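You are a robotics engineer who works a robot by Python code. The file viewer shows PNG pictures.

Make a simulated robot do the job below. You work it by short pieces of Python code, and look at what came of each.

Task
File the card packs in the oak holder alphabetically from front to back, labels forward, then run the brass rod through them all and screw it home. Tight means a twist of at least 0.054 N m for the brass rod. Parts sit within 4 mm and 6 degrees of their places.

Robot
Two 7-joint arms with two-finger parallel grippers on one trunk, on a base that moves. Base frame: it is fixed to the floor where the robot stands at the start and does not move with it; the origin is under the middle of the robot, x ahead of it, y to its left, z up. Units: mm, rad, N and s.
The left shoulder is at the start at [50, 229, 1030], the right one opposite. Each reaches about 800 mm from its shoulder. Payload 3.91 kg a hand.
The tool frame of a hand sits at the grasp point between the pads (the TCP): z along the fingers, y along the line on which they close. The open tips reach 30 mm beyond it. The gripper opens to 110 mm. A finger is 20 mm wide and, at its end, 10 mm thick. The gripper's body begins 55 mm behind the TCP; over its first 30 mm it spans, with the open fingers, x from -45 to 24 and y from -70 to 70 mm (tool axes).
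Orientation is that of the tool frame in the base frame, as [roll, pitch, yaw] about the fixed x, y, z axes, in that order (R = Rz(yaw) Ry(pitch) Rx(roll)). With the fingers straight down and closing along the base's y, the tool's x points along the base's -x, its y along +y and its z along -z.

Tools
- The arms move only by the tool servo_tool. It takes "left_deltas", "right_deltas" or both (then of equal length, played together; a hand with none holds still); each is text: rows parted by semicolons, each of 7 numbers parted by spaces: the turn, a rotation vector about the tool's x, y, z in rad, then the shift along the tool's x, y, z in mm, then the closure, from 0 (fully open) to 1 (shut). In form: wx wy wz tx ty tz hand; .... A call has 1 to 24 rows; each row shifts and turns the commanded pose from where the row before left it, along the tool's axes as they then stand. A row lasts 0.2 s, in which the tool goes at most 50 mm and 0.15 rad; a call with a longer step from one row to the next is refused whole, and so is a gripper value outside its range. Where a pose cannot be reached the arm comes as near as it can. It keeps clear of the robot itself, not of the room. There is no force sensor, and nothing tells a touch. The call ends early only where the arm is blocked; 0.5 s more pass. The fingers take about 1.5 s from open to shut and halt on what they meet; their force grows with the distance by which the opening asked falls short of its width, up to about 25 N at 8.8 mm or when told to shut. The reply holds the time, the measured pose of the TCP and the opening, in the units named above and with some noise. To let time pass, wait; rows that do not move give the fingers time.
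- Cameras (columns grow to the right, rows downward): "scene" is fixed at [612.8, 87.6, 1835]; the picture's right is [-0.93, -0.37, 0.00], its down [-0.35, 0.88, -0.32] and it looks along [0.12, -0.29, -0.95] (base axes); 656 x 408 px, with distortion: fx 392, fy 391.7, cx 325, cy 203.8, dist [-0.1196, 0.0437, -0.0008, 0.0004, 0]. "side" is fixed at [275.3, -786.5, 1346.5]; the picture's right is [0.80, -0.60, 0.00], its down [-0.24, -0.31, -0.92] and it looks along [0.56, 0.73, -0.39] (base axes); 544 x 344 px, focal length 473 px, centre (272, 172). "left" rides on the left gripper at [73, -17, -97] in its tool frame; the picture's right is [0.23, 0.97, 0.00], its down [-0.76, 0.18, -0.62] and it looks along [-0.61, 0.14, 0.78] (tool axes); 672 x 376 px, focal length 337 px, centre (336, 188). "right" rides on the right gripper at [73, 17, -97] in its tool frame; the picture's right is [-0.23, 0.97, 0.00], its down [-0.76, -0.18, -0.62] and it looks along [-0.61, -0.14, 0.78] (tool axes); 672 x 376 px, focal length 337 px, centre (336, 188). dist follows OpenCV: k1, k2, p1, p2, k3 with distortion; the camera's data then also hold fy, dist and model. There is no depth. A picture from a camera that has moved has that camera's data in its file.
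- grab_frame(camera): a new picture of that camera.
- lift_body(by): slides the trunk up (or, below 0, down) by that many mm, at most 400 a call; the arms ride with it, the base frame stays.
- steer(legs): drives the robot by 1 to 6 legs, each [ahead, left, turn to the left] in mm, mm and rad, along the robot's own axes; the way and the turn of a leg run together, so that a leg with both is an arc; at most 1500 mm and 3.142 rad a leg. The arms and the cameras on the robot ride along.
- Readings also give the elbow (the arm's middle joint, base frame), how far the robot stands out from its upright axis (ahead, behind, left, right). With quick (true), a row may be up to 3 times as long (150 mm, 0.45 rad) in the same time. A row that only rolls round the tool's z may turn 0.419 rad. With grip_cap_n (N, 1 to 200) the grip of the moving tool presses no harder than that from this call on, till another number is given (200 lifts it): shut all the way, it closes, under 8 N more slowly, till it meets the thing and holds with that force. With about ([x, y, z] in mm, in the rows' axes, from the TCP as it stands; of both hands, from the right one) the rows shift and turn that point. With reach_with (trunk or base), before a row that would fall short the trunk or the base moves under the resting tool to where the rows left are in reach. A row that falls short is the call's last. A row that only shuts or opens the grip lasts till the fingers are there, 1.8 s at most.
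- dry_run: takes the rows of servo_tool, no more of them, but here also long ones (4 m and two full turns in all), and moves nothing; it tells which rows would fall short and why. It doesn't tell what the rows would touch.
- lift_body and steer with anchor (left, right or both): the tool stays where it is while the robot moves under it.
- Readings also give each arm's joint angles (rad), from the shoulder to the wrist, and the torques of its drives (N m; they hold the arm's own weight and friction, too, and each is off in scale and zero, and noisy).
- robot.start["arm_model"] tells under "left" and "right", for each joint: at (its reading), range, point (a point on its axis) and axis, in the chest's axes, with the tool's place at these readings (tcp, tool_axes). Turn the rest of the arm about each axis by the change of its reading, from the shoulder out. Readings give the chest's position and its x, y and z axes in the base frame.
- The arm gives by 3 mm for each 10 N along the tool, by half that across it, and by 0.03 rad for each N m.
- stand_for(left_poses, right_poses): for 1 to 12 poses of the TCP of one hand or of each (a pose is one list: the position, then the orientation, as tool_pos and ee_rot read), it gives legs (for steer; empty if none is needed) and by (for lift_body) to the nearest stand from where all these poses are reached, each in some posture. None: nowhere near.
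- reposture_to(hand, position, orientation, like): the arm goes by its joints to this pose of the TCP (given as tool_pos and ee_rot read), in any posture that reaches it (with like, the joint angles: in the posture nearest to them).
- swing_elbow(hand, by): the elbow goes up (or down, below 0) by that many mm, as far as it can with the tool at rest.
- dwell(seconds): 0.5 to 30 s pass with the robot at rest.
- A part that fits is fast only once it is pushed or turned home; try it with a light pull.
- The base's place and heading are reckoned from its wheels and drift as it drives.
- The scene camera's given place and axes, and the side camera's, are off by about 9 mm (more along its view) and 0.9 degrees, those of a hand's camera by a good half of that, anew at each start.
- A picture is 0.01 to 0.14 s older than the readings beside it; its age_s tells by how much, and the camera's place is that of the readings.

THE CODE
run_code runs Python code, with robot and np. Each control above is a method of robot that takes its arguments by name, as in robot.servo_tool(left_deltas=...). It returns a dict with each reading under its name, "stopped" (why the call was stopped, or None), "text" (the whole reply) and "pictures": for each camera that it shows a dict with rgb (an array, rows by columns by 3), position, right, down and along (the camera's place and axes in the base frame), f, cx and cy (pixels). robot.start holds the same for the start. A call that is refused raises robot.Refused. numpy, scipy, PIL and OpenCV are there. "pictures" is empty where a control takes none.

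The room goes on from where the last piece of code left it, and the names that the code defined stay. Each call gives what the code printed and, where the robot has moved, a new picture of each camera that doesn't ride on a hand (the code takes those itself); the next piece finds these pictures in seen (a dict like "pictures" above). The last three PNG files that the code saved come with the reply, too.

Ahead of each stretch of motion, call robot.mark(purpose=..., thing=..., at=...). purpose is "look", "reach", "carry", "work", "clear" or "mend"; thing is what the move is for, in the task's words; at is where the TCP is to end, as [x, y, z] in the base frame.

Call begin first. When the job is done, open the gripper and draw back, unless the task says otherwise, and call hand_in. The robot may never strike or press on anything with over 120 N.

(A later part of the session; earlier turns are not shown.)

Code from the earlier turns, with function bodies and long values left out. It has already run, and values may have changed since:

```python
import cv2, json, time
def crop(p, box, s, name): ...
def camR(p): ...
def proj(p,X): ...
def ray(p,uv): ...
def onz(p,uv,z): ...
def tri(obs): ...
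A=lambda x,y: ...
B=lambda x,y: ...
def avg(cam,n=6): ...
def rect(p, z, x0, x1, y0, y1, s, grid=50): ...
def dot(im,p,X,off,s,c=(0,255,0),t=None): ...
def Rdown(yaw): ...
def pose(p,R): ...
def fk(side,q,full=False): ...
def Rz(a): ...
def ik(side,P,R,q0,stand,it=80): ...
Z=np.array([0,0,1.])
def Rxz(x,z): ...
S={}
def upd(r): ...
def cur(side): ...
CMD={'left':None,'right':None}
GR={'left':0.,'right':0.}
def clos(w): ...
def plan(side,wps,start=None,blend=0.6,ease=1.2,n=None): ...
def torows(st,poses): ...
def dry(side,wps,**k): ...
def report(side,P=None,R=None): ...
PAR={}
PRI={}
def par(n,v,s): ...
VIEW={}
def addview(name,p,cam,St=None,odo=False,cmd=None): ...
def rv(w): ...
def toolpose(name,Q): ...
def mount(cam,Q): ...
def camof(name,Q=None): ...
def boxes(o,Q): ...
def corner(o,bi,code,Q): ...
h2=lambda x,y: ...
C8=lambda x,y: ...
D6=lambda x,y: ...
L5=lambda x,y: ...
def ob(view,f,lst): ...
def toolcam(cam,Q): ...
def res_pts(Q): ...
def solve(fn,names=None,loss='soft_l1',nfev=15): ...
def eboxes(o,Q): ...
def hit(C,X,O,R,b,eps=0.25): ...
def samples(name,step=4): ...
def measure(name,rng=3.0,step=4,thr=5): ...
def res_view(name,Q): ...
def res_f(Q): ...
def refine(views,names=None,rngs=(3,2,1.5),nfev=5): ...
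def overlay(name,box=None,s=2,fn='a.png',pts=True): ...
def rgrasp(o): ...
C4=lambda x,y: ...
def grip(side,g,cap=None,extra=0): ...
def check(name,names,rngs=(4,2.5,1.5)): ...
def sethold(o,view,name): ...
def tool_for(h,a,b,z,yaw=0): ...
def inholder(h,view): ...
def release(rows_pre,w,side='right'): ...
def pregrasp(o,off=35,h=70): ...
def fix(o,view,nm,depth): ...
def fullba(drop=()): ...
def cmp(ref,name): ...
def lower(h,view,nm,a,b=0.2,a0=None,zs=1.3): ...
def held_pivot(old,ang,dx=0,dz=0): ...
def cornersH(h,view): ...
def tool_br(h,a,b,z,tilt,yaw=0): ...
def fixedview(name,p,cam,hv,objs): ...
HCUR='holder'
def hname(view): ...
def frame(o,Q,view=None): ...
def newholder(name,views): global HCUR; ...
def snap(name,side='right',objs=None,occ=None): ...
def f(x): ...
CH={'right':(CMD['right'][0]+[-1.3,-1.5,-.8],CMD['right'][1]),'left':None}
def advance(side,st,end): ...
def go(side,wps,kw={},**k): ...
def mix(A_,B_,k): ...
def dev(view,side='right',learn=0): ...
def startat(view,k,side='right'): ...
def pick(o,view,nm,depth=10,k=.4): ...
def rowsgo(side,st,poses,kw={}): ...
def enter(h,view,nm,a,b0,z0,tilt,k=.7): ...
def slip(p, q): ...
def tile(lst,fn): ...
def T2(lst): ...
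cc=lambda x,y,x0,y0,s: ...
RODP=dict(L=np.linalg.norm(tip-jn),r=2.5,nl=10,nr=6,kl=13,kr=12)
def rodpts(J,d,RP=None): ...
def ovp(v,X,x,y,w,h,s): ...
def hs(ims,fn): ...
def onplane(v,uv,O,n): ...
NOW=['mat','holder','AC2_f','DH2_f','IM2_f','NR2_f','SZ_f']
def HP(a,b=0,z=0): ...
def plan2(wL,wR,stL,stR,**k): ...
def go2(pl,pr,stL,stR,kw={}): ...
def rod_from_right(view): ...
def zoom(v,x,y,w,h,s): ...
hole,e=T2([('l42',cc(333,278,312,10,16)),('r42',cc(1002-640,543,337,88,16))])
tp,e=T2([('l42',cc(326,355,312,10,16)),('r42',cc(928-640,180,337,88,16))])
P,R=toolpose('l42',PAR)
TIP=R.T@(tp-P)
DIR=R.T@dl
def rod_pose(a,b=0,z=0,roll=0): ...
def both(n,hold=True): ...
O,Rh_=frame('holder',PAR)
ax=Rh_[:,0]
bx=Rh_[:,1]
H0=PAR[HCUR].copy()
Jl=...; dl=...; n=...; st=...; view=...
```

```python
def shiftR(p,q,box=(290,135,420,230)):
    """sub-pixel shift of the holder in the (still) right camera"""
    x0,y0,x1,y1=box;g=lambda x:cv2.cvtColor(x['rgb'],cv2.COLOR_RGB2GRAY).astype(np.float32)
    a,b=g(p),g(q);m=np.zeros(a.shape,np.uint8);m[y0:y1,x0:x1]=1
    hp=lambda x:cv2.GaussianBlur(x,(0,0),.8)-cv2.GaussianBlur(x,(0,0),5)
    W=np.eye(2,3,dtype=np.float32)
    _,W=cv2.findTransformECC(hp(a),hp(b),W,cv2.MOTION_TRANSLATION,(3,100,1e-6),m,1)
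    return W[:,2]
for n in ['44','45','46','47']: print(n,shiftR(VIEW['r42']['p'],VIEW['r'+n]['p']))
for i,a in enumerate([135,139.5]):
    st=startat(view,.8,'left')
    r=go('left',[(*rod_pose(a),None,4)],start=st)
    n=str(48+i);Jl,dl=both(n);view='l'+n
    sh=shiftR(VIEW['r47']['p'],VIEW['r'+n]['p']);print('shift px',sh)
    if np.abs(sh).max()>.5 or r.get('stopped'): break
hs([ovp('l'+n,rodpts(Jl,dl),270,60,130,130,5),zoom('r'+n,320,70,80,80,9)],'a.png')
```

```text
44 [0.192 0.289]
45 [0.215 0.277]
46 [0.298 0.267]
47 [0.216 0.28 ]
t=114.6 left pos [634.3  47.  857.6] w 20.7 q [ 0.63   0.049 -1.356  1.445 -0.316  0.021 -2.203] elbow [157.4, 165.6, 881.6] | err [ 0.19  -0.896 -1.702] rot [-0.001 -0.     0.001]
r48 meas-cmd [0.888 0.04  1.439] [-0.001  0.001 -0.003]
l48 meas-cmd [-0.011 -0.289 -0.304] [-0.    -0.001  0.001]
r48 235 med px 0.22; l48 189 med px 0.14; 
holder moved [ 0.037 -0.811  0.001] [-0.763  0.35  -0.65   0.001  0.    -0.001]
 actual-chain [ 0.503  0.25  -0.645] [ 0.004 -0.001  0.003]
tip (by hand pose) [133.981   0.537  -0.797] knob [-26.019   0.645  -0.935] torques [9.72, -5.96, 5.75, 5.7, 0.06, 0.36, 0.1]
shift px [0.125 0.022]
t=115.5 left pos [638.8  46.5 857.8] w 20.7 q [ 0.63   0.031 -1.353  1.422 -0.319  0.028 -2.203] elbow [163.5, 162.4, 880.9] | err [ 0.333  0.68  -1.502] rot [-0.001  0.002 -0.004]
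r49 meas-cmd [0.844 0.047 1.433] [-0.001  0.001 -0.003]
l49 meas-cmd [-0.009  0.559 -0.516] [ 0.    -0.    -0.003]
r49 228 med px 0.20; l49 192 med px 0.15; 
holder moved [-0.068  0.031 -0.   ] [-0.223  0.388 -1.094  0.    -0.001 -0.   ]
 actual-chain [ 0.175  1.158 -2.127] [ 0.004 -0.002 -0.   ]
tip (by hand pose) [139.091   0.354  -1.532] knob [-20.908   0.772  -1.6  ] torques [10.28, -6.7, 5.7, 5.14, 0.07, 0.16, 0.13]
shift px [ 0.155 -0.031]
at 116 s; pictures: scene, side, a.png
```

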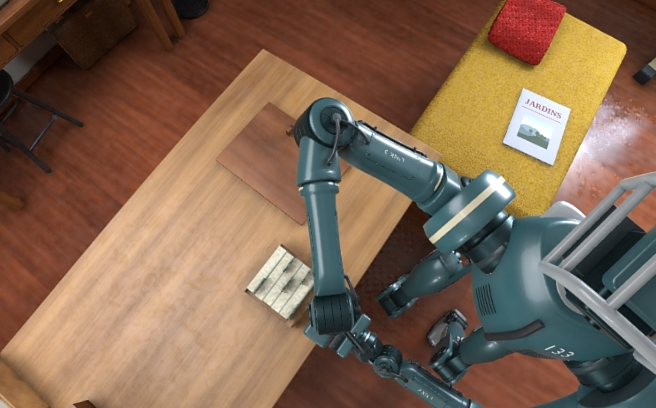

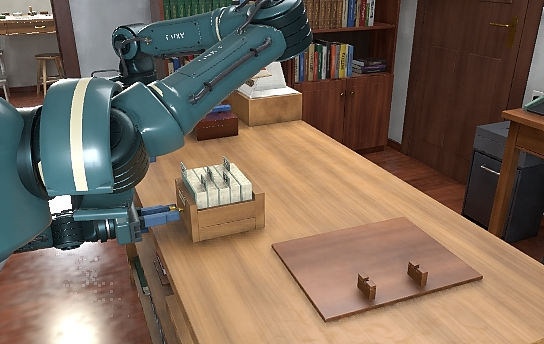

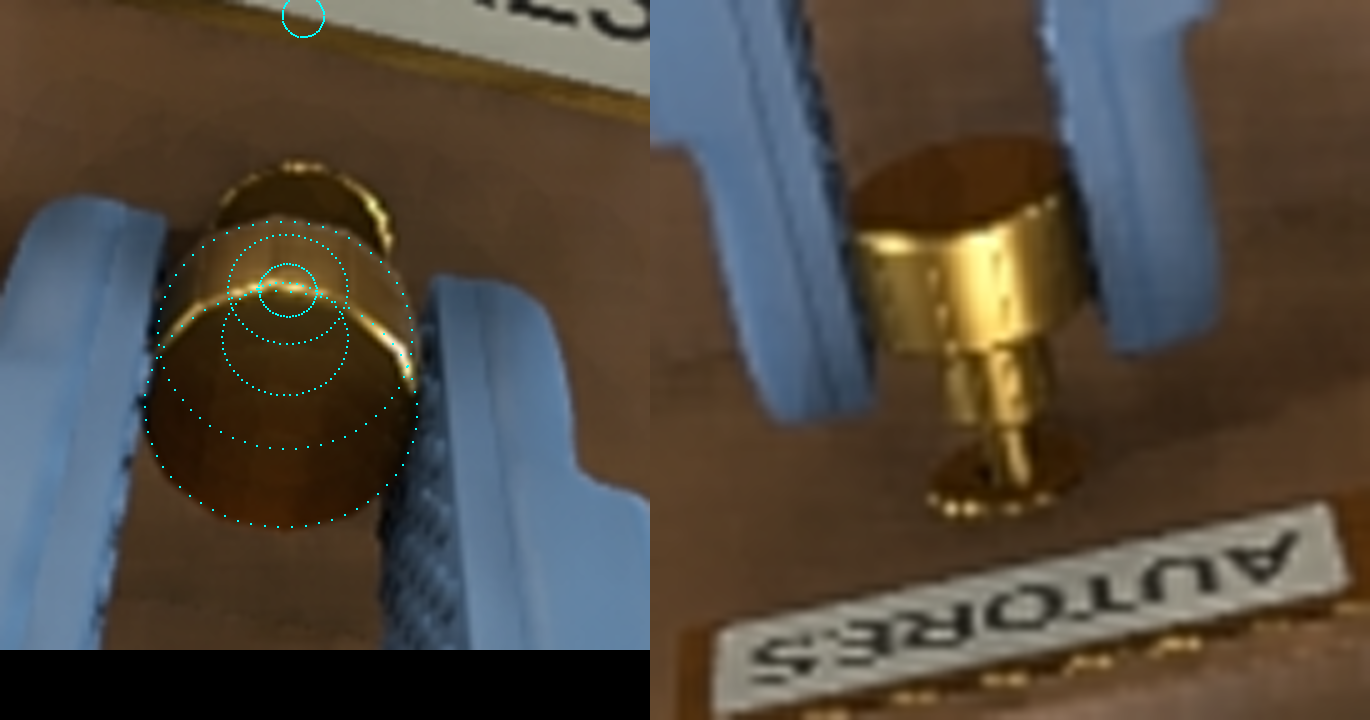

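```python
st=CMD['left'];O,Rh_=frame('holder',PAR);ax=Rh_[:,0];bx=Rh_[:,1]
r=go('left',[(st[0]+4*ax+1.0*Z,st[1],None,2.5)],start=st)
n='50';Jl,dl=both(n);view='l'+n
print('shift px',shiftR(VIEW['r47']['p'],VIEW['r'+n]['p']));print(r['text'])
hs([ovp('l'+n,rodpts(Jl,dl),270,60,130,130,5),zoom('r'+n,320,70,80,80,9)],'a.png')
```

```text
t=116.3 left pos [641.9  45.8 858.4] w 20.7 q [ 0.632  0.021 -1.353  1.41  -0.319  0.026 -2.201] elbow [164.2, 163.6, 880.5] | err [-0.416  1.068 -1.902] rot [-0.001  0.001  0.003]
r50 meas-cmd [0.7   0.34  1.445] [-0.002 -0.    -0.003]
l50 meas-cmd [-0.482  0.916 -1.403] [-0.    -0.     0.001]
r50 226 med px 0.22; l50 198 med px 0.13; 
holder moved [ 0.199  0.822 -0.006] [-0.365  0.114 -0.773  0.    -0.001 -0.001]
 actual-chain [-0.438  1.249 -2.693] [ 0.004 -0.002  0.003]
tip (by hand pose) [142.507   0.889  -1.064] knob [-17.49   -0.195  -1.163] torques [9.86, -8.62, 4.99, 5.83, 0.15, 0.82, 0.16]
shift px [ 0.695 -0.237]
time_s: 116.3
left_tool_pos: [641.9, 45.8, 858.4]
left_ee_rot: [2.57, -1.568, 0.298]
left_width: 20.7
left_joint angles: [0.632, 0.021, -1.353, 1.41, -0.319, 0.026, -2.201]
left_joint torques: [9.86, -8.62, 4.99, 5.83, 0.15, 0.82, 0.16]
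left_elbow: [164.2, 163.6, 880.5]
right_tool_pos: [619.6, 52.2, 1026.3]
right_ee_rot: [-3.141, 0.001, 2.859]
right_width: 70.2
right_joint angles: [-0.792, 2.204, 0.958, 2.108, -1.171, 1.405, -0.827]
right_joint torques: [9.27, 3.46, 4.97, -2.16, 0.01, -0.01, -0.01]
right_elbow: [732.9, -221.7, 1260.1]
left joints allow a turn about the tool's z of: [1.745, -6.283]
trunk travel left (down, up): [-349.0, 154.0]
robot x, y, heading: [228.3, -150.4, 1.033]
stands out: [435.0, 295.0, 295.0, 539.0]
chest position: [230.9, -153.0, 1129.5]
chest axes: [[0.5117, 0.8591, 0.0], [-0.8591, 0.5117, -0.0002], [-0.0002, 0.0001, 1.0]]
at 116 s; pictures: scene, side, a.png
```

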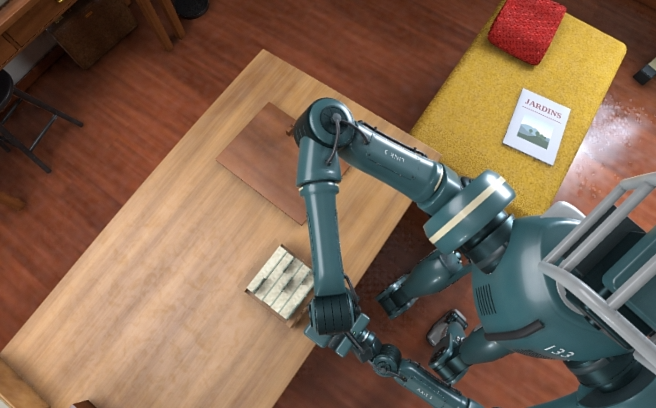

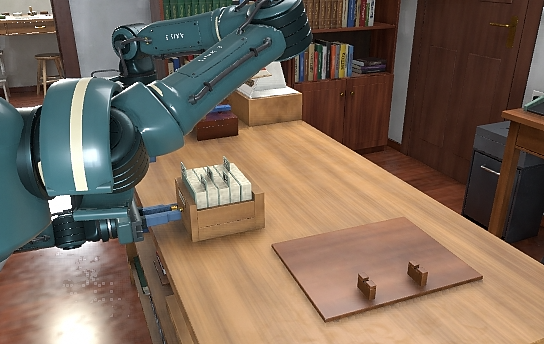

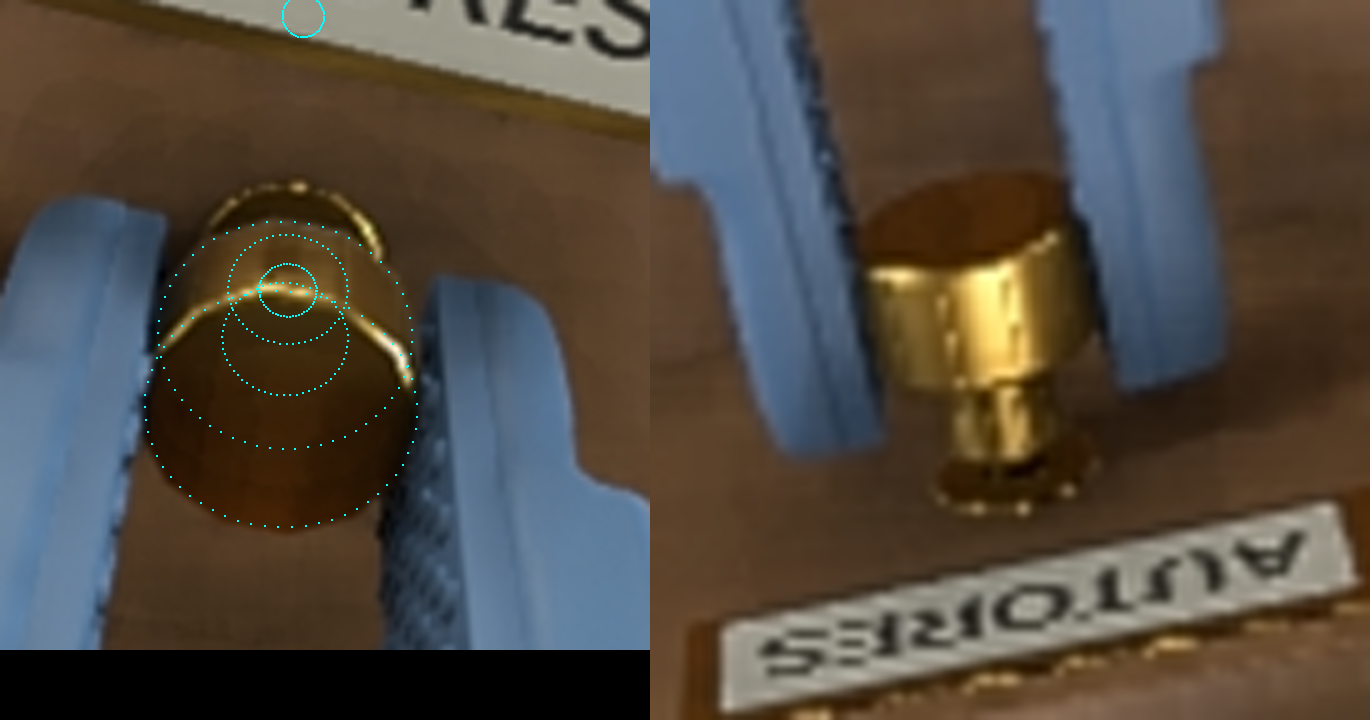

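```python
def roll(total,g=None,push=0.,about=None,kw={},pre=[],post=[],dryrun=False,maxstep=.41):
    g=GR['left'] if g is None else g
    n=int(np.ceil(abs(total)/maxstep+.6));w=np.ones(n)
    if n>2: w[0]=w[-1]=.7
    w=w/w.sum()*total
    rows=pre+['0 0 %.5f 0 0 %.4f %.4f'%(x,push*x/total,g) for x in w]+post
    kw=dict(kw)
    if about is not None: kw['about']=about
    if dryrun:
        print(robot.dry_run(left_deltas='; '.join(rows))['text']);return
    r=upd(robot.servo_tool(left_deltas='; '.join(rows),**kw))
    if r.get('stopped'): print(r['text'])
    ab=np.zeros(3) if about is None else np.array(about,float)
    T=(ab-rv([0,0,total])@ab+[0,0,push],rv([0,0,total]))
    for D in(CMD,CH): P,R=D['left'];D['left']=(P+R@T[0],R@T[1])
    GR['left']=g;report('left',*CMD['left']);print(' torques',S['left_joint torques'],[l for l in r['text'].split('\n') if 'left joints allow' in l])
    return r
roll(-5.5,dryrun=True)
robot.mark(purpose='work',thing='brass rod',at=CMD['left'][0].round().tolist())
r=roll(0.6,about=[1.2,0,0],maxstep=.3)
pA=avg('right');pAl=avg('left')
r=release([],32,'left');report('left',*CMD['left']);print(S['left_joint torques'])
pB=avg('right');pBl=avg('left')
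z_=lambda p,x,y,w,h,s:cv2.resize(p['rgb'][y:y+h,x:x+w],None,fx=s,fy=s,interpolation=cv2.INTER_CUBIC)
hs([z_(VIEW['r50']['p'],330,80,60,60,9),z_(pA,330,80,60,60,9),z_(pB,330,80,60,60,9)],'a.png')
hs([z_(VIEW['l50']['p'],270,70,120,120,4),z_(pAl,270,70,120,120,4),z_(pBl,270,70,120,120,4)],'b.png')
print(shiftR(VIEW['r47']['p'],pA),shiftR(VIEW['r47']['p'],pB))
```

```text
every row is in reach
t=117.4 left pos [643.5  47.7 859.2] w 20.7 q [ 0.632  0.021 -1.347  1.412 -0.639  0.024 -2.48 ] elbow [164.2, 163.6, 880.5] | err [ 0.999  2.316 -1.311] rot [-0.003  0.005  0.003]
 torques [9.55, -9.55, 4.77, 6.84, -0.02, 0.68, 0.08] ["left joints allow a turn about the tool's z of: [1.222, -6.283]"]
t=118.1 left pos [643.   43.9 859.9] w 31.6 q [ 0.632  0.016 -1.349  1.412 -0.641  0.019 -2.48 ] elbow [168.6, 162.5, 881.2] | err [ 0.499 -1.484 -0.611] rot [-0.003  0.005  0.001]
[8.57, -5.99, 5.25, 4.94, 0.01, 0.27, 0.11]
[ 0.494 -0.086] [ 0.583 -0.184]
at 118 s; pictures: scene, side, a.png, b.png
```

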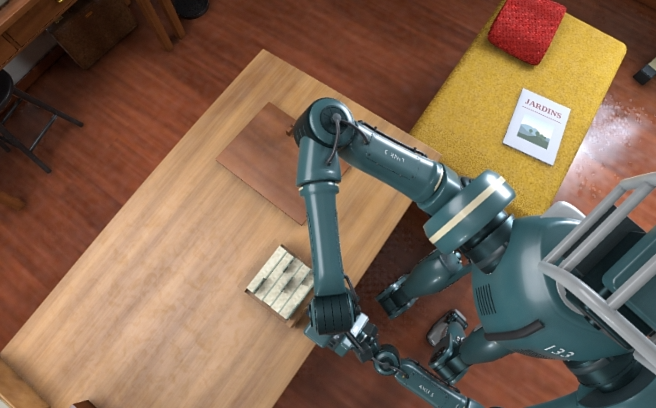

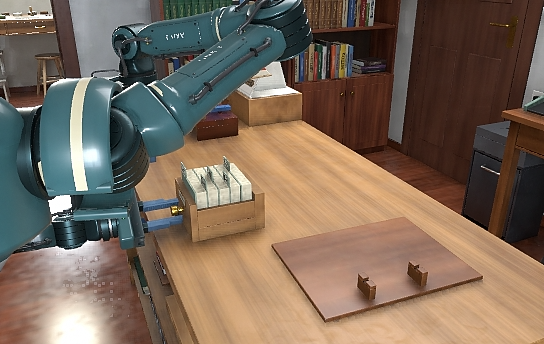

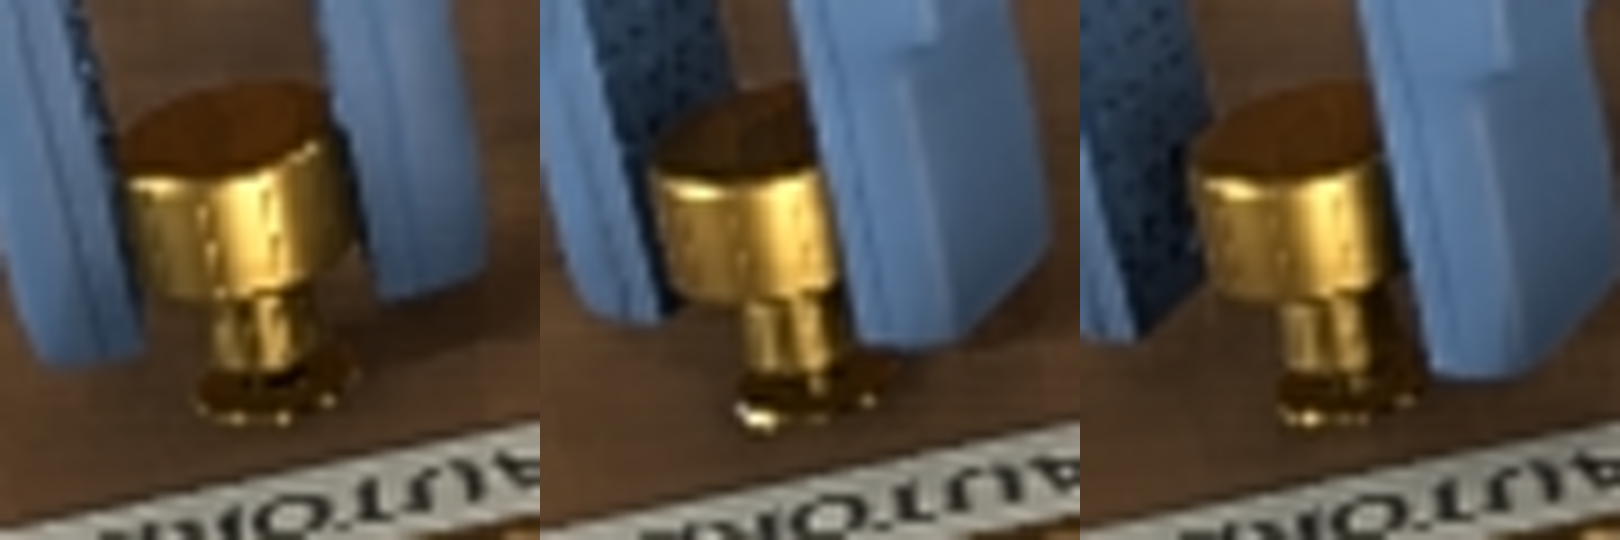

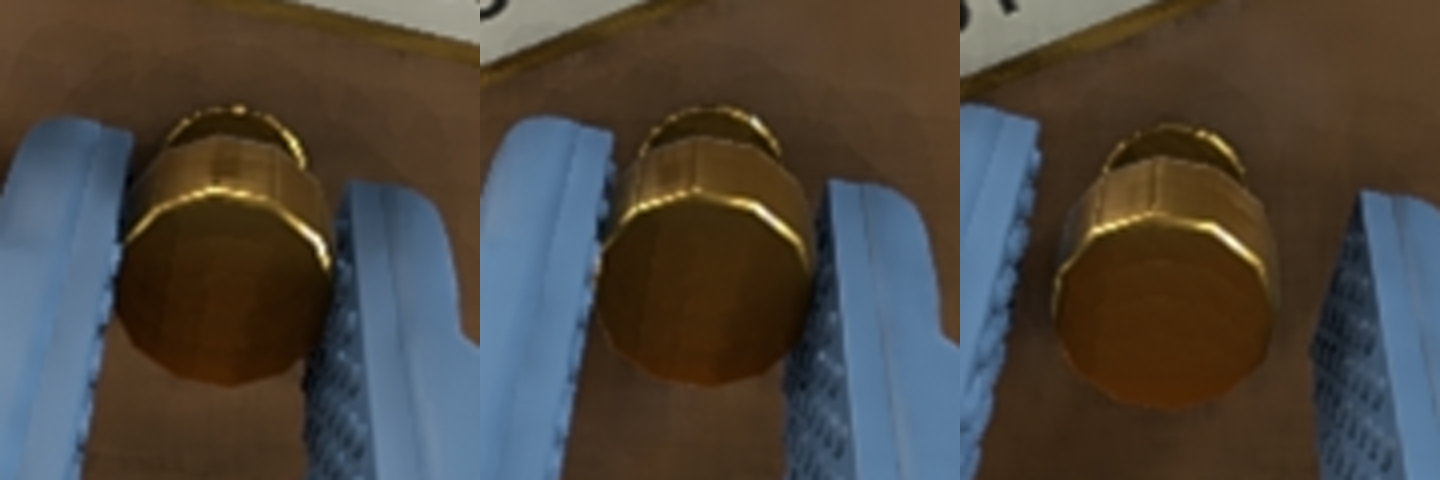

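```python
r=roll(-5.6)
print(r['text'])
def look(n):
    newholder('holder_'+n,[])
    snap('r'+n,objs=NOW[1:]);snap('l'+n,'left',objs=['holder'])
    PAR['v_r'+n]=PAR['v_r42']+np.r_[VIEW['r42']['P']-VIEW['r'+n]['P'],0,0,0];PRI['v_r'+n]=(PAR['v_r'+n].copy(),PRI['v_r'+n][1]*.3)
    b=PAR[HCUR].copy();SD=refine(['r'+n,'l'+n],['v_r'+n,'v_l'+n,HCUR],rngs=(4,2,1.5));print('holder moved',PAR[HCUR]-b,PAR['v_l'+n],SD['v_l'+n][:3]);dev('l'+n,'left')
    P,R=toolpose('l'+n,PAR);O,Rh_=frame('holder',PAR);H=O+Rh_@[-1.0,-0.1,42.25]
    print('TCP from bush',Rh_.T@(P-H),'axis',Rh_.T@R[:,2],'shift px',shiftR(VIEW['r47']['p'],VIEW['r'+n]['p']))
    return H,Rh_
H,Rh_=look('51');gap=2.9
hs([ovp('l51',rodpts(H-gap*Rh_[:,0],Rh_[:,0]),270,60,130,130,5),ovp('r51',rodpts(H-gap*Rh_[:,0],Rh_[:,0]),320,70,80,80,8)],'a.png')
overlay('l51',None,2,'b.png')
```

```text
t=121.4 left pos [642.7  44.4 859.5] w 31.6 q [ 0.831  0.035 -1.6    1.403  1.52   0.201  1.199] elbow [185.6, 198.9, 920.3] | err [ 0.199 -0.984 -1.011] rot [-0.008 -0.001 -0.003]
 torques [10.3, -5.91, 5.97, 3.74, -0.17, 0.71, 0.15] ["left joints allow a turn about the tool's z of: [6.283, -1.745]"]
time_s: 121.4
left_tool_pos: [642.7, 44.4, 859.5]
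left_ee_rot: [-1.57, -0.295, -1.85]
left_width: 31.6
left_joint angles: [0.831, 0.035, -1.6, 1.403, 1.52, 0.201, 1.199]
left_joint torques: [10.3, -5.91, 5.97, 3.74, -0.17, 0.71, 0.15]
left_elbow: [185.6, 198.9, 920.3]
right_tool_pos: [619.7, 51.9, 1026.2]
right_ee_rot: [-3.141, 0.001, 2.859]
right_width: 70.2
right_joint angles: [-0.794, 2.204, 0.956, 2.11, -1.171, 1.403, -0.827]
right_joint torques: [9.5, 3.23, 5.0, -2.31, 0.0, -0.04, 0.0]
right_elbow: [732.9, -221.7, 1260.1]
left joints allow a turn about the tool's z of: [6.283, -1.745]
trunk travel left (down, up): [-349.0, 154.0]
robot x, y, heading: [228.3, -150.4, 1.033]
stands out: [435.0, 295.0, 295.0, 540.0]
chest position: [229.7, -152.6, 1129.9]
chest axes: [[0.5118, 0.8591, 0.0], [-0.8591, 0.5118, 0.0], [0.0, 0.0, 1.0]]
r51 meas-cmd [0.788 0.034 1.389] [-0.002  0.    -0.003]
l51 meas-cmd [ 0.232 -0.717 -0.551] [-0.007 -0.001 -0.005]
r51 234 med px 0.23; l51 4 med px 0.02; 
holder moved [0.073 0.004 0.001] [-0.129 -0.347  0.    -0.     0.    -0.   ] [0.663 0.351 0.7  ]
 actual-chain [ 0.51  -0.845 -1.066] [-0.003 -0.003 -0.002]
TCP from bush [-38.293  -1.364  -0.459] axis [ 1.    -0.001  0.001] shift px [ 0.676 -0.134]
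at 121 s; pictures: scene, side, a.png, b.png
```

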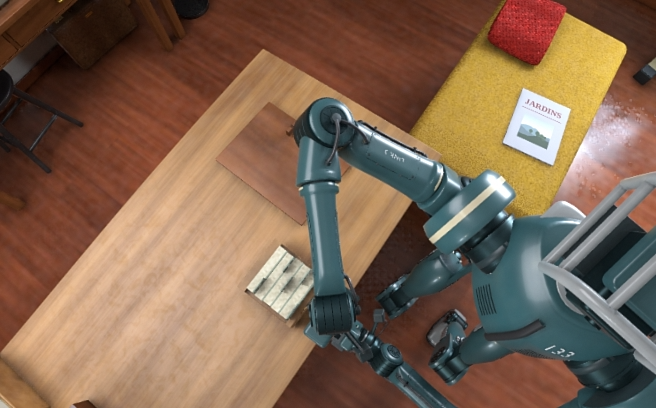

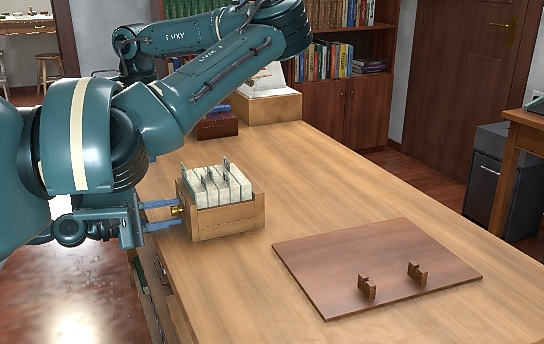

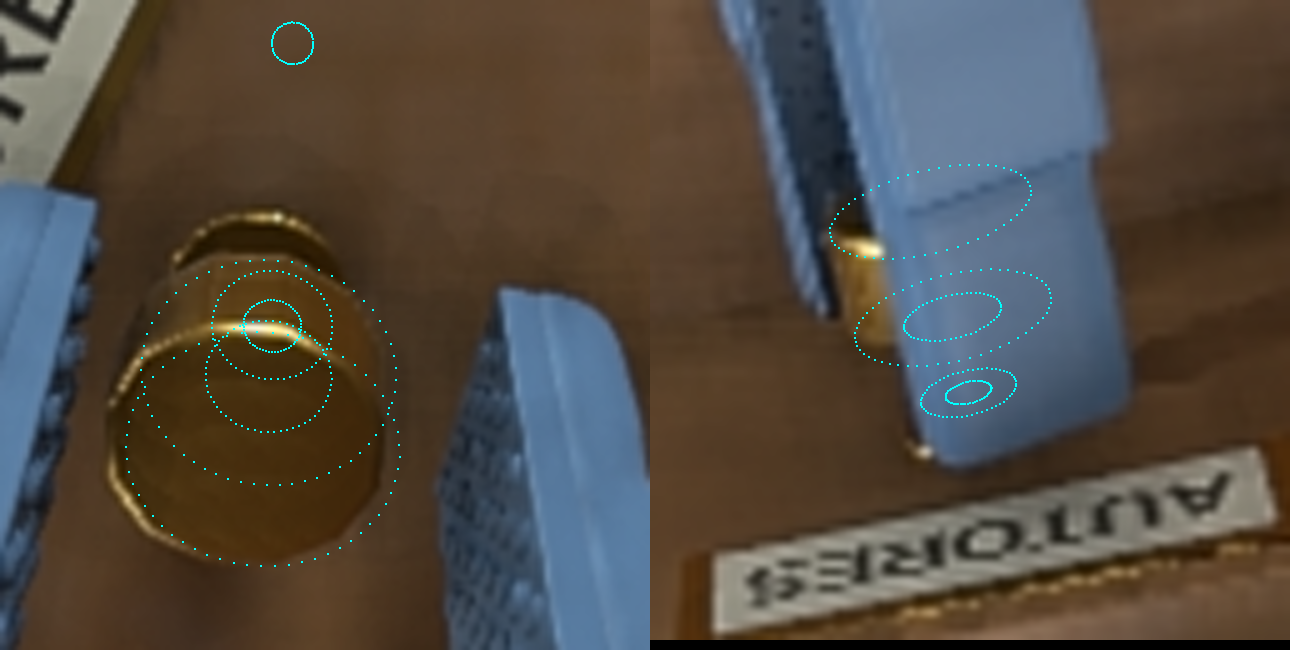

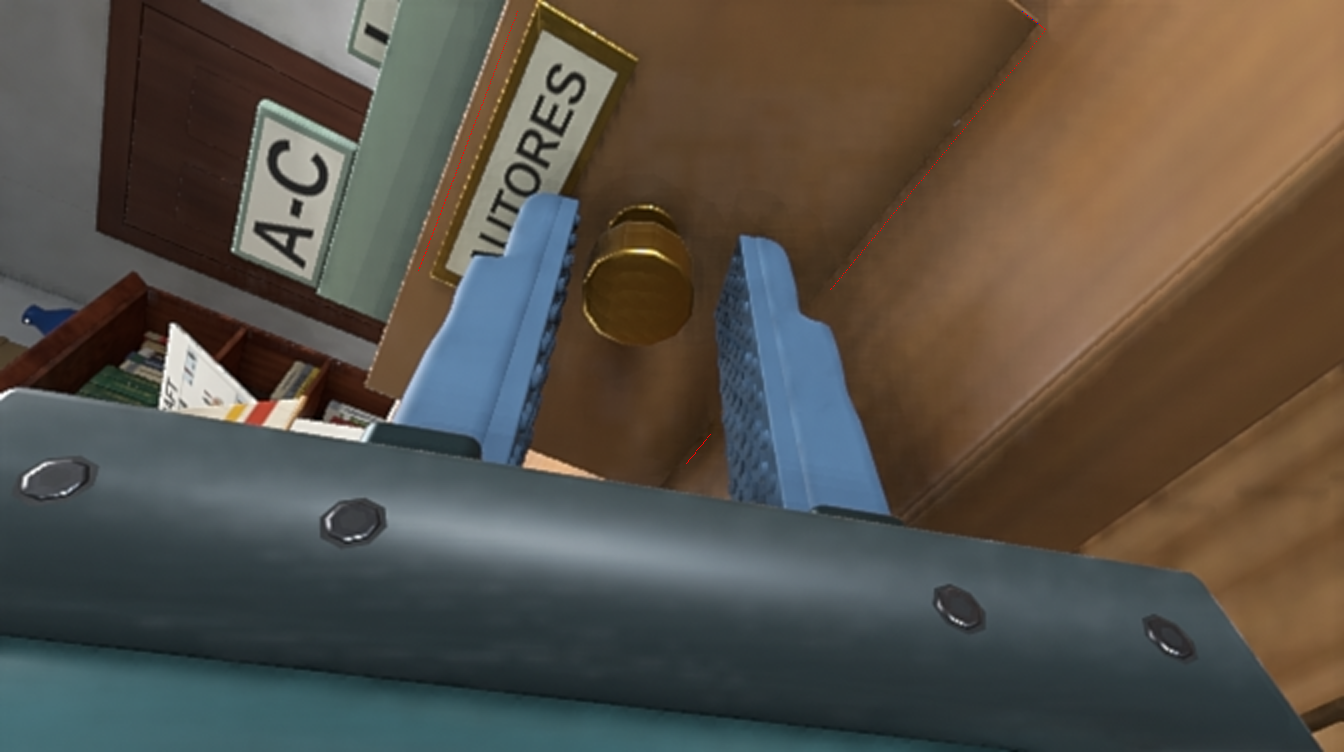

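```python
def shift_row(t,g=None):
    g=GR['left'] if g is None else g
    for D in(CMD,CH): P,R=D['left'];D['left']=(P+R@np.array(t,float),R)
    return '0 0 0 %.3f %.3f %.3f %.4f'%(*t,g)
r=upd(robot.servo_tool(left_deltas='; '.join([shift_row([-1.2,-2.0,-0.5]),'0 0 0 0 0 0 1']),grip_cap_n=6));GR['left']=1.
report('left',*CMD['left']);print(S['left_joint torques'])
g0=avg('left');g0r=avg('right')
r=roll(5.7,pre=[shift_row([0,0,0.9])])
g1=avg('left');g1r=avg('right')
print(shiftR(VIEW['r47']['p'],g0r),shiftR(VIEW['r47']['p'],g1r))
hs([z_(g0,270,70,120,120,5),z_(g1,270,70,120,120,5)],'b.png')
hs([z_(pA,330,80,60,60,9),z_(g1r,330,80,60,60,9)],'a.png')
```

```text
t=122.5 left pos [642.5  46.3 861.5] w 21.4 q [ 0.833  0.038 -1.595  1.407  1.52   0.195  1.197] elbow [182.9, 200.2, 921.1] | err [ 0.008 -0.872 -0.59 ] rot [-0.006 -0.001 -0.003]
[10.16, -5.65, 5.71, 3.74, -0.17, 0.64, 0.17]
t=126.1 left pos [644.   45.3 861.7] w 21.4 q [ 0.644  0.016 -1.356  1.408 -0.412  0.024 -2.805] elbow [170.1, 165.5, 882.0] | err [ 0.642 -1.626 -0.388] rot [ 0.006  0.001 -0.006]
 torques [10.03, -5.43, 6.26, 5.24, -0.03, 0.05, 0.09] ["left joints allow a turn about the tool's z of: [1.047, -6.283]"]
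[ 0.578 -0.212] [ 1.579 -0.224]
at 126 s; pictures: scene, side, b.png, a.png
```

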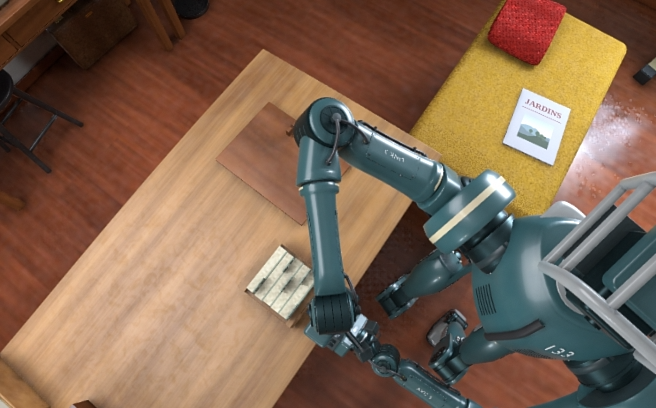

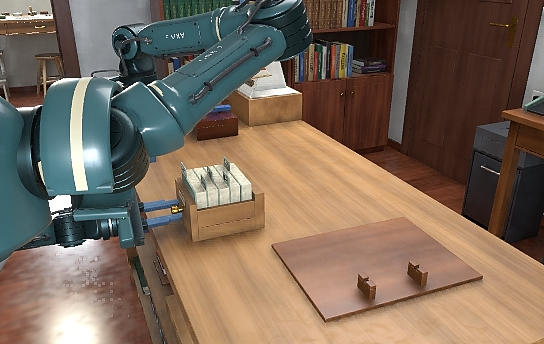

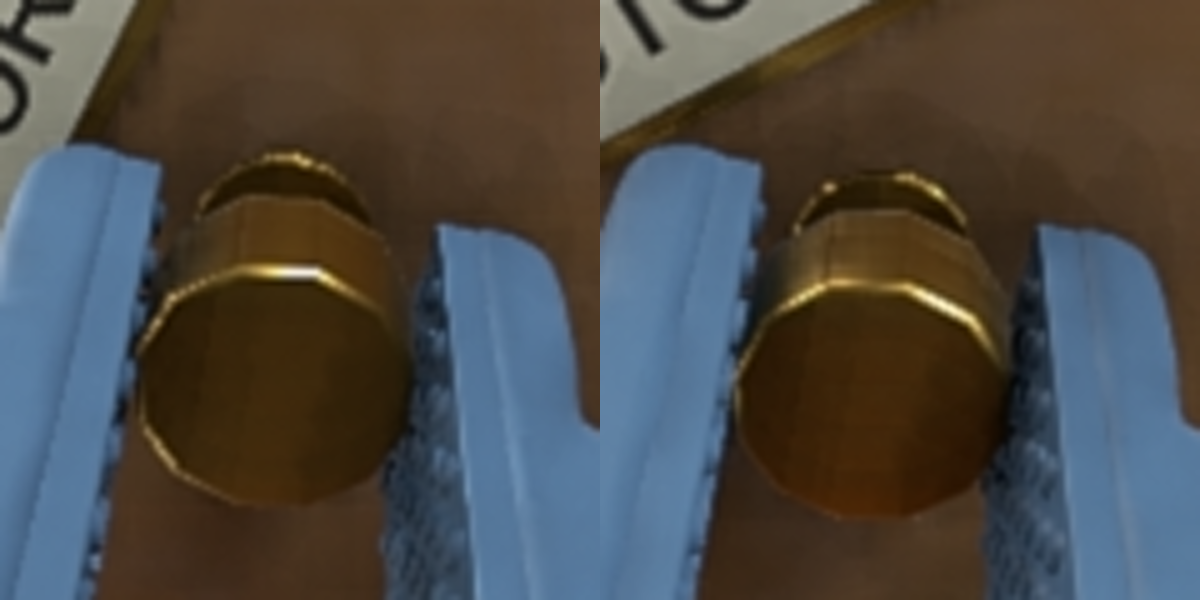

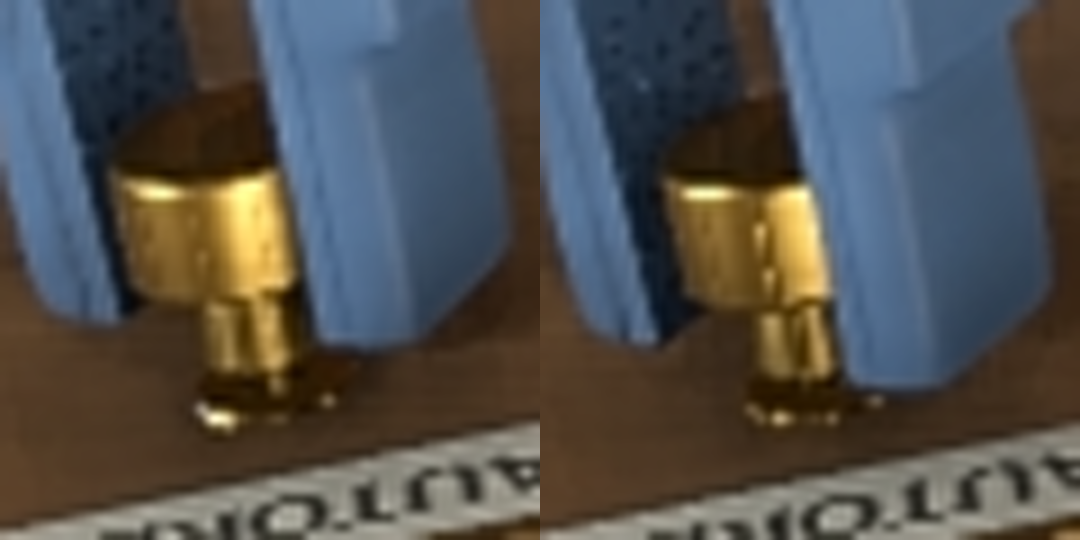

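```python
def knobshift(p,q,box=(340,92,359,117)): return shiftR(p,q,box)
HIST=[(pA,pAl),(g1r,g1)]
def stroke(back=-1.2,push=1.0,amt=5.7,cap=6,corr=(0,0)):
    go_=clos(31)
    r=roll(-amt,g=go_,pre=['0 0 0 0 0 0 %.4f'%go_,shift_row([0,0,back],go_)])
    o=avg('left')
    r=upd(robot.servo_tool(left_deltas='; '.join(([shift_row([*corr,0])] if any(corr) else [])+['0 0 0 0 0 0 1']),grip_cap_n=cap));GR['left']=1.
    print(' grip',S['left_width'],S['left_joint torques']);a=avg('left')
    r=roll(amt,pre=[shift_row([0,0,push])])
    b=avg('left');br=avg('right');HIST.append((br,b))
    print(' holder',shiftR(VIEW['r47']['p'],br))
    for k in range(1,len(HIST)): print(' knob vs holder since start',knobshift(HIST[0][0],HIST[k][0])-shiftR(HIST[0][0],HIST[k][0]))
    hs([z_(x,270,70,120,120,4) for x in(o,a,b)],'b.png')
    hs([z_(h[0],330,80,50,60,7) for h in HIST[-4:]],'a.png')
stroke()
```

```text
t=130.1 left pos [642.8  45.8 862.8] w 31.5 q [ 0.827  0.04  -1.583  1.414  1.55   0.18   1.164] elbow [183.2, 201.0, 917.0] | err [ 0.596 -1.454  0.71 ] rot [-0.009  0.004 -0.006]
 torques [9.58, -6.28, 6.6, 4.05, 0.02, 0.56, 0.11] ["left joints allow a turn about the tool's z of: [6.283, -1.745]"]
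 grip 21.3 [10.28, -5.91, 6.29, 4.28, -0.07, 0.76, 0.11]
t=134.9 left pos [643.6  45.7 861.8] w 21.3 q [ 0.635  0.017 -1.347  1.408 -0.62   0.03  -2.601] elbow [166.4, 163.0, 884.4] | err [ 0.434 -1.281 -0.288] rot [ 0.     0.001 -0.004]
 torques [10.12, -6.28, 5.81, 5.16, 0.04, 0.01, 0.14] ["left joints allow a turn about the tool's z of: [1.047, -6.283]"]
 holder [ 1.431 -0.021]
 knob vs holder since start [-0.208  0.722]
 knob vs holder since start [-0.162  1.563]
at 135 s; pictures: scene, side, b.png, a.png
```

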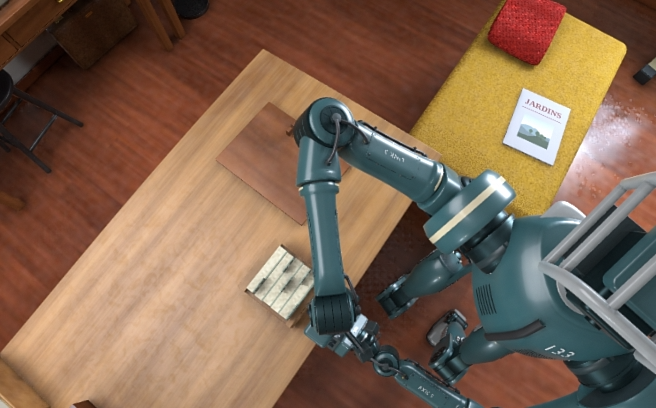

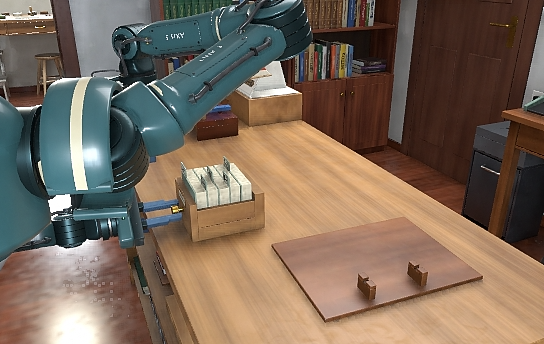

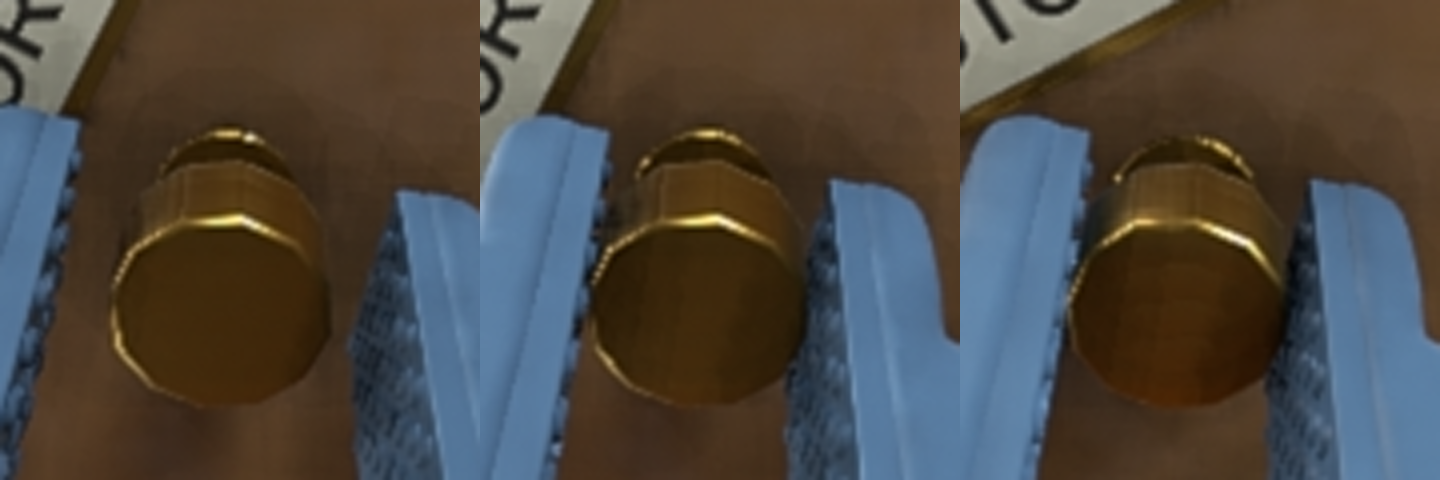

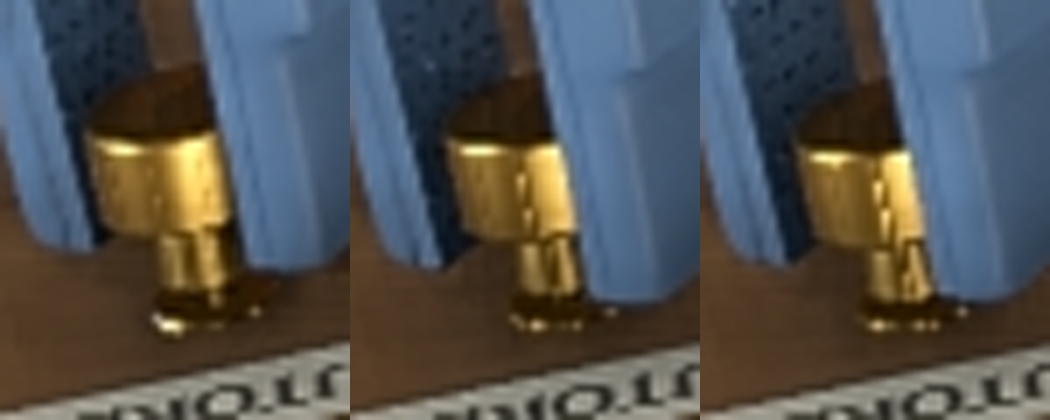

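```python
stroke(back=-0.6,push=0.9)
```

```text
t=139.7 left pos [642.6  48.6 862.7] w 31.2 q [ 0.82   0.042 -1.576  1.414  1.545  0.178  1.155] elbow [181.8, 197.7, 916.7] | err [0.012 1.455 0.611] rot [-0.002  0.001 -0.002]
 torques [9.74, -5.34, 6.37, 4.45, -0.01, 0.59, 0.09] ["left joints allow a turn about the tool's z of: [6.283, -1.745]"]
 grip 21.4 [10.64, -6.4, 6.56, 4.34, -0.13, 0.88, 0.17]
t=144.5 left pos [643.8  45.4 861.5] w 21.4 q [ 0.616  0.01  -1.326  1.405 -0.864  0.042 -2.377] elbow [165.9, 155.3, 881.4] | err [ 0.346 -1.499 -0.587] rot [-0.004 -0.     0.001]
 torques [8.66, -7.17, 5.35, 4.96, 0.08, 0.01, 0.09] ["left joints allow a turn about the tool's z of: [1.047, -6.283]"]
 holder [ 1.389 -0.062]
 knob vs holder since start [-0.208  0.722]
 knob vs holder since start [-0.162  1.563]
 knob vs holder since start [0.159 2.433]
at 144 s; pictures: scene, side, b.png, a.png
```

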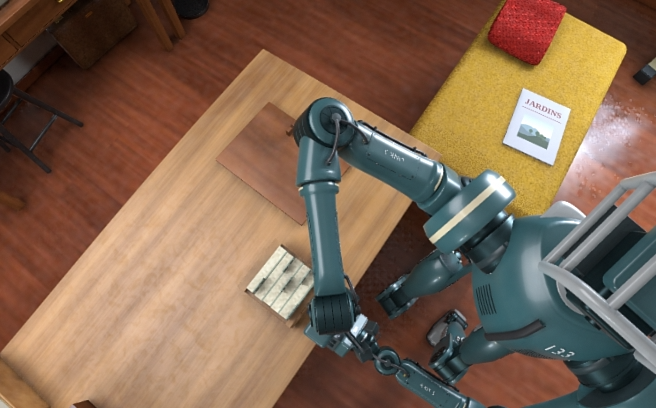

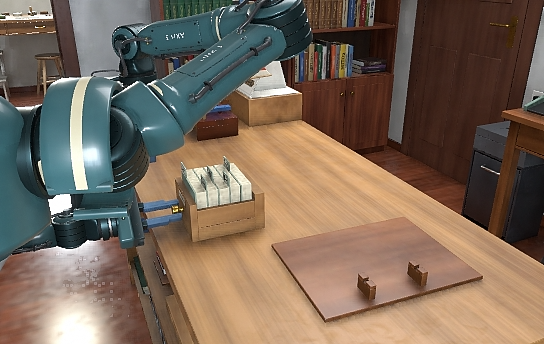

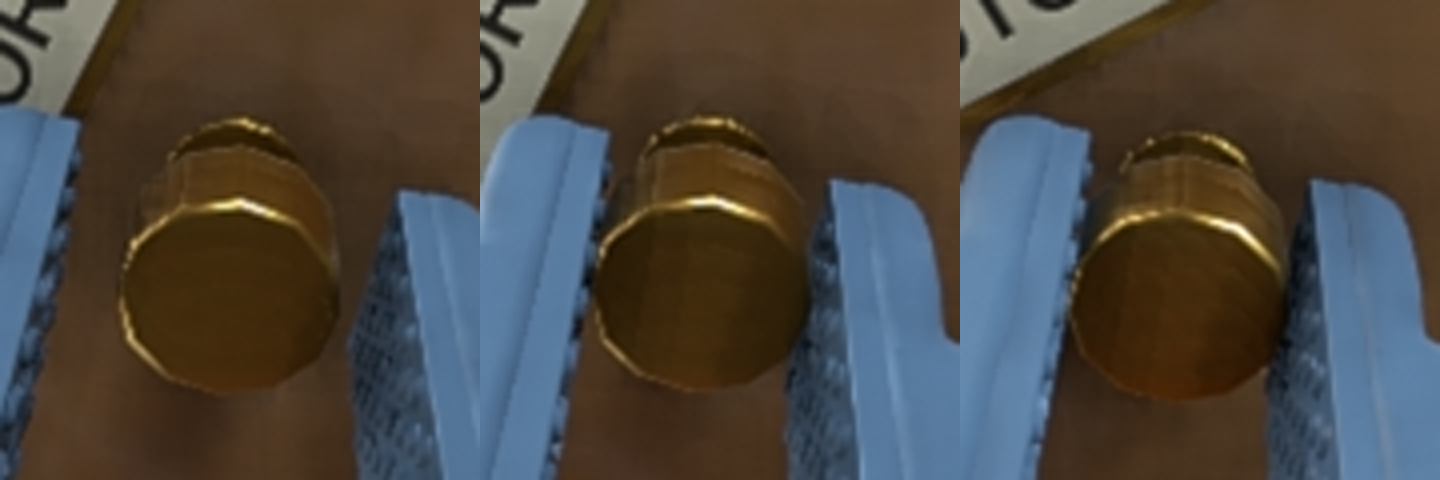

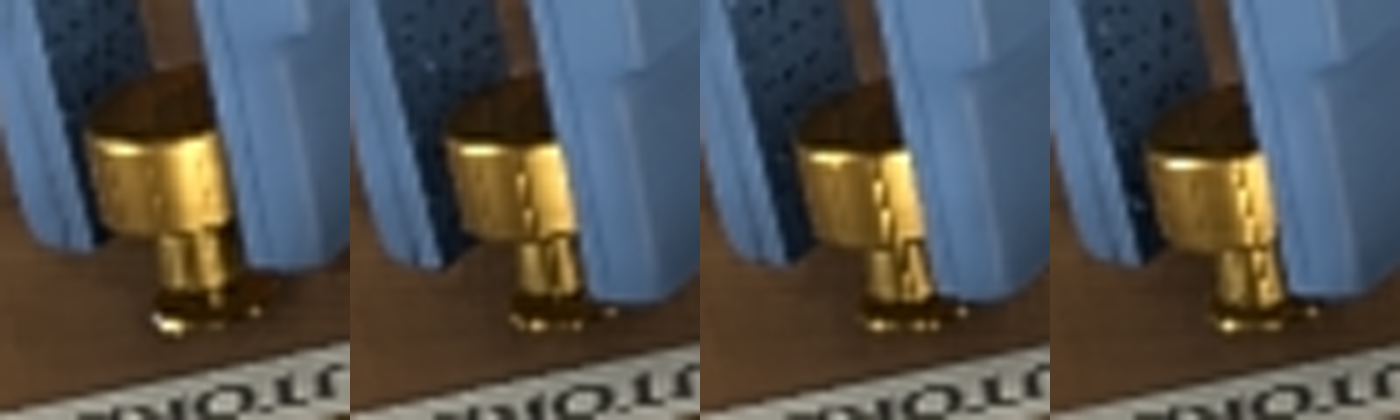

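```python
stroke(back=-0.6,push=0.7)
```

```text
t=148.8 left pos [641.9  46.7 862.2] w 31.6 q [ 0.833  0.04  -1.59   1.41   1.52   0.187  1.197] elbow [185.4, 200.0, 921.9] | err [-0.977 -0.363  0.111] rot [-0.005  0.003 -0.009]
 torques [9.84, -6.02, 6.31, 3.93, -0.03, 0.54, 0.12] ["left joints allow a turn about the tool's z of: [6.283, -1.745]"]
 grip 21.6 [11.11, -6.08, 6.61, 4.57, -0.12, 0.97, 0.21]
t=153.5 left pos [643.2  46.3 862.4] w 21.6 q [ 0.62   0.012 -1.326  1.405 -0.944  0.044 -2.299] elbow [171.1, 158.8, 879.0] | err [-0.35  -0.572  0.313] rot [ 0.005  0.001 -0.003]
 torques [8.98, -6.56, 5.99, 5.53, 0.04, -0.16, 0.12] ["left joints allow a turn about the tool's z of: [1.047, -6.283]"]
 holder [ 1.612 -0.218]
 knob vs holder since start [-0.208  0.722]
 knob vs holder since start [-0.162  1.563]
 knob vs holder since start [0.159 2.433]
 knob vs holder since start [0.419 3.   ]
at 153 s; pictures: scene, side, b.png, a.png
```

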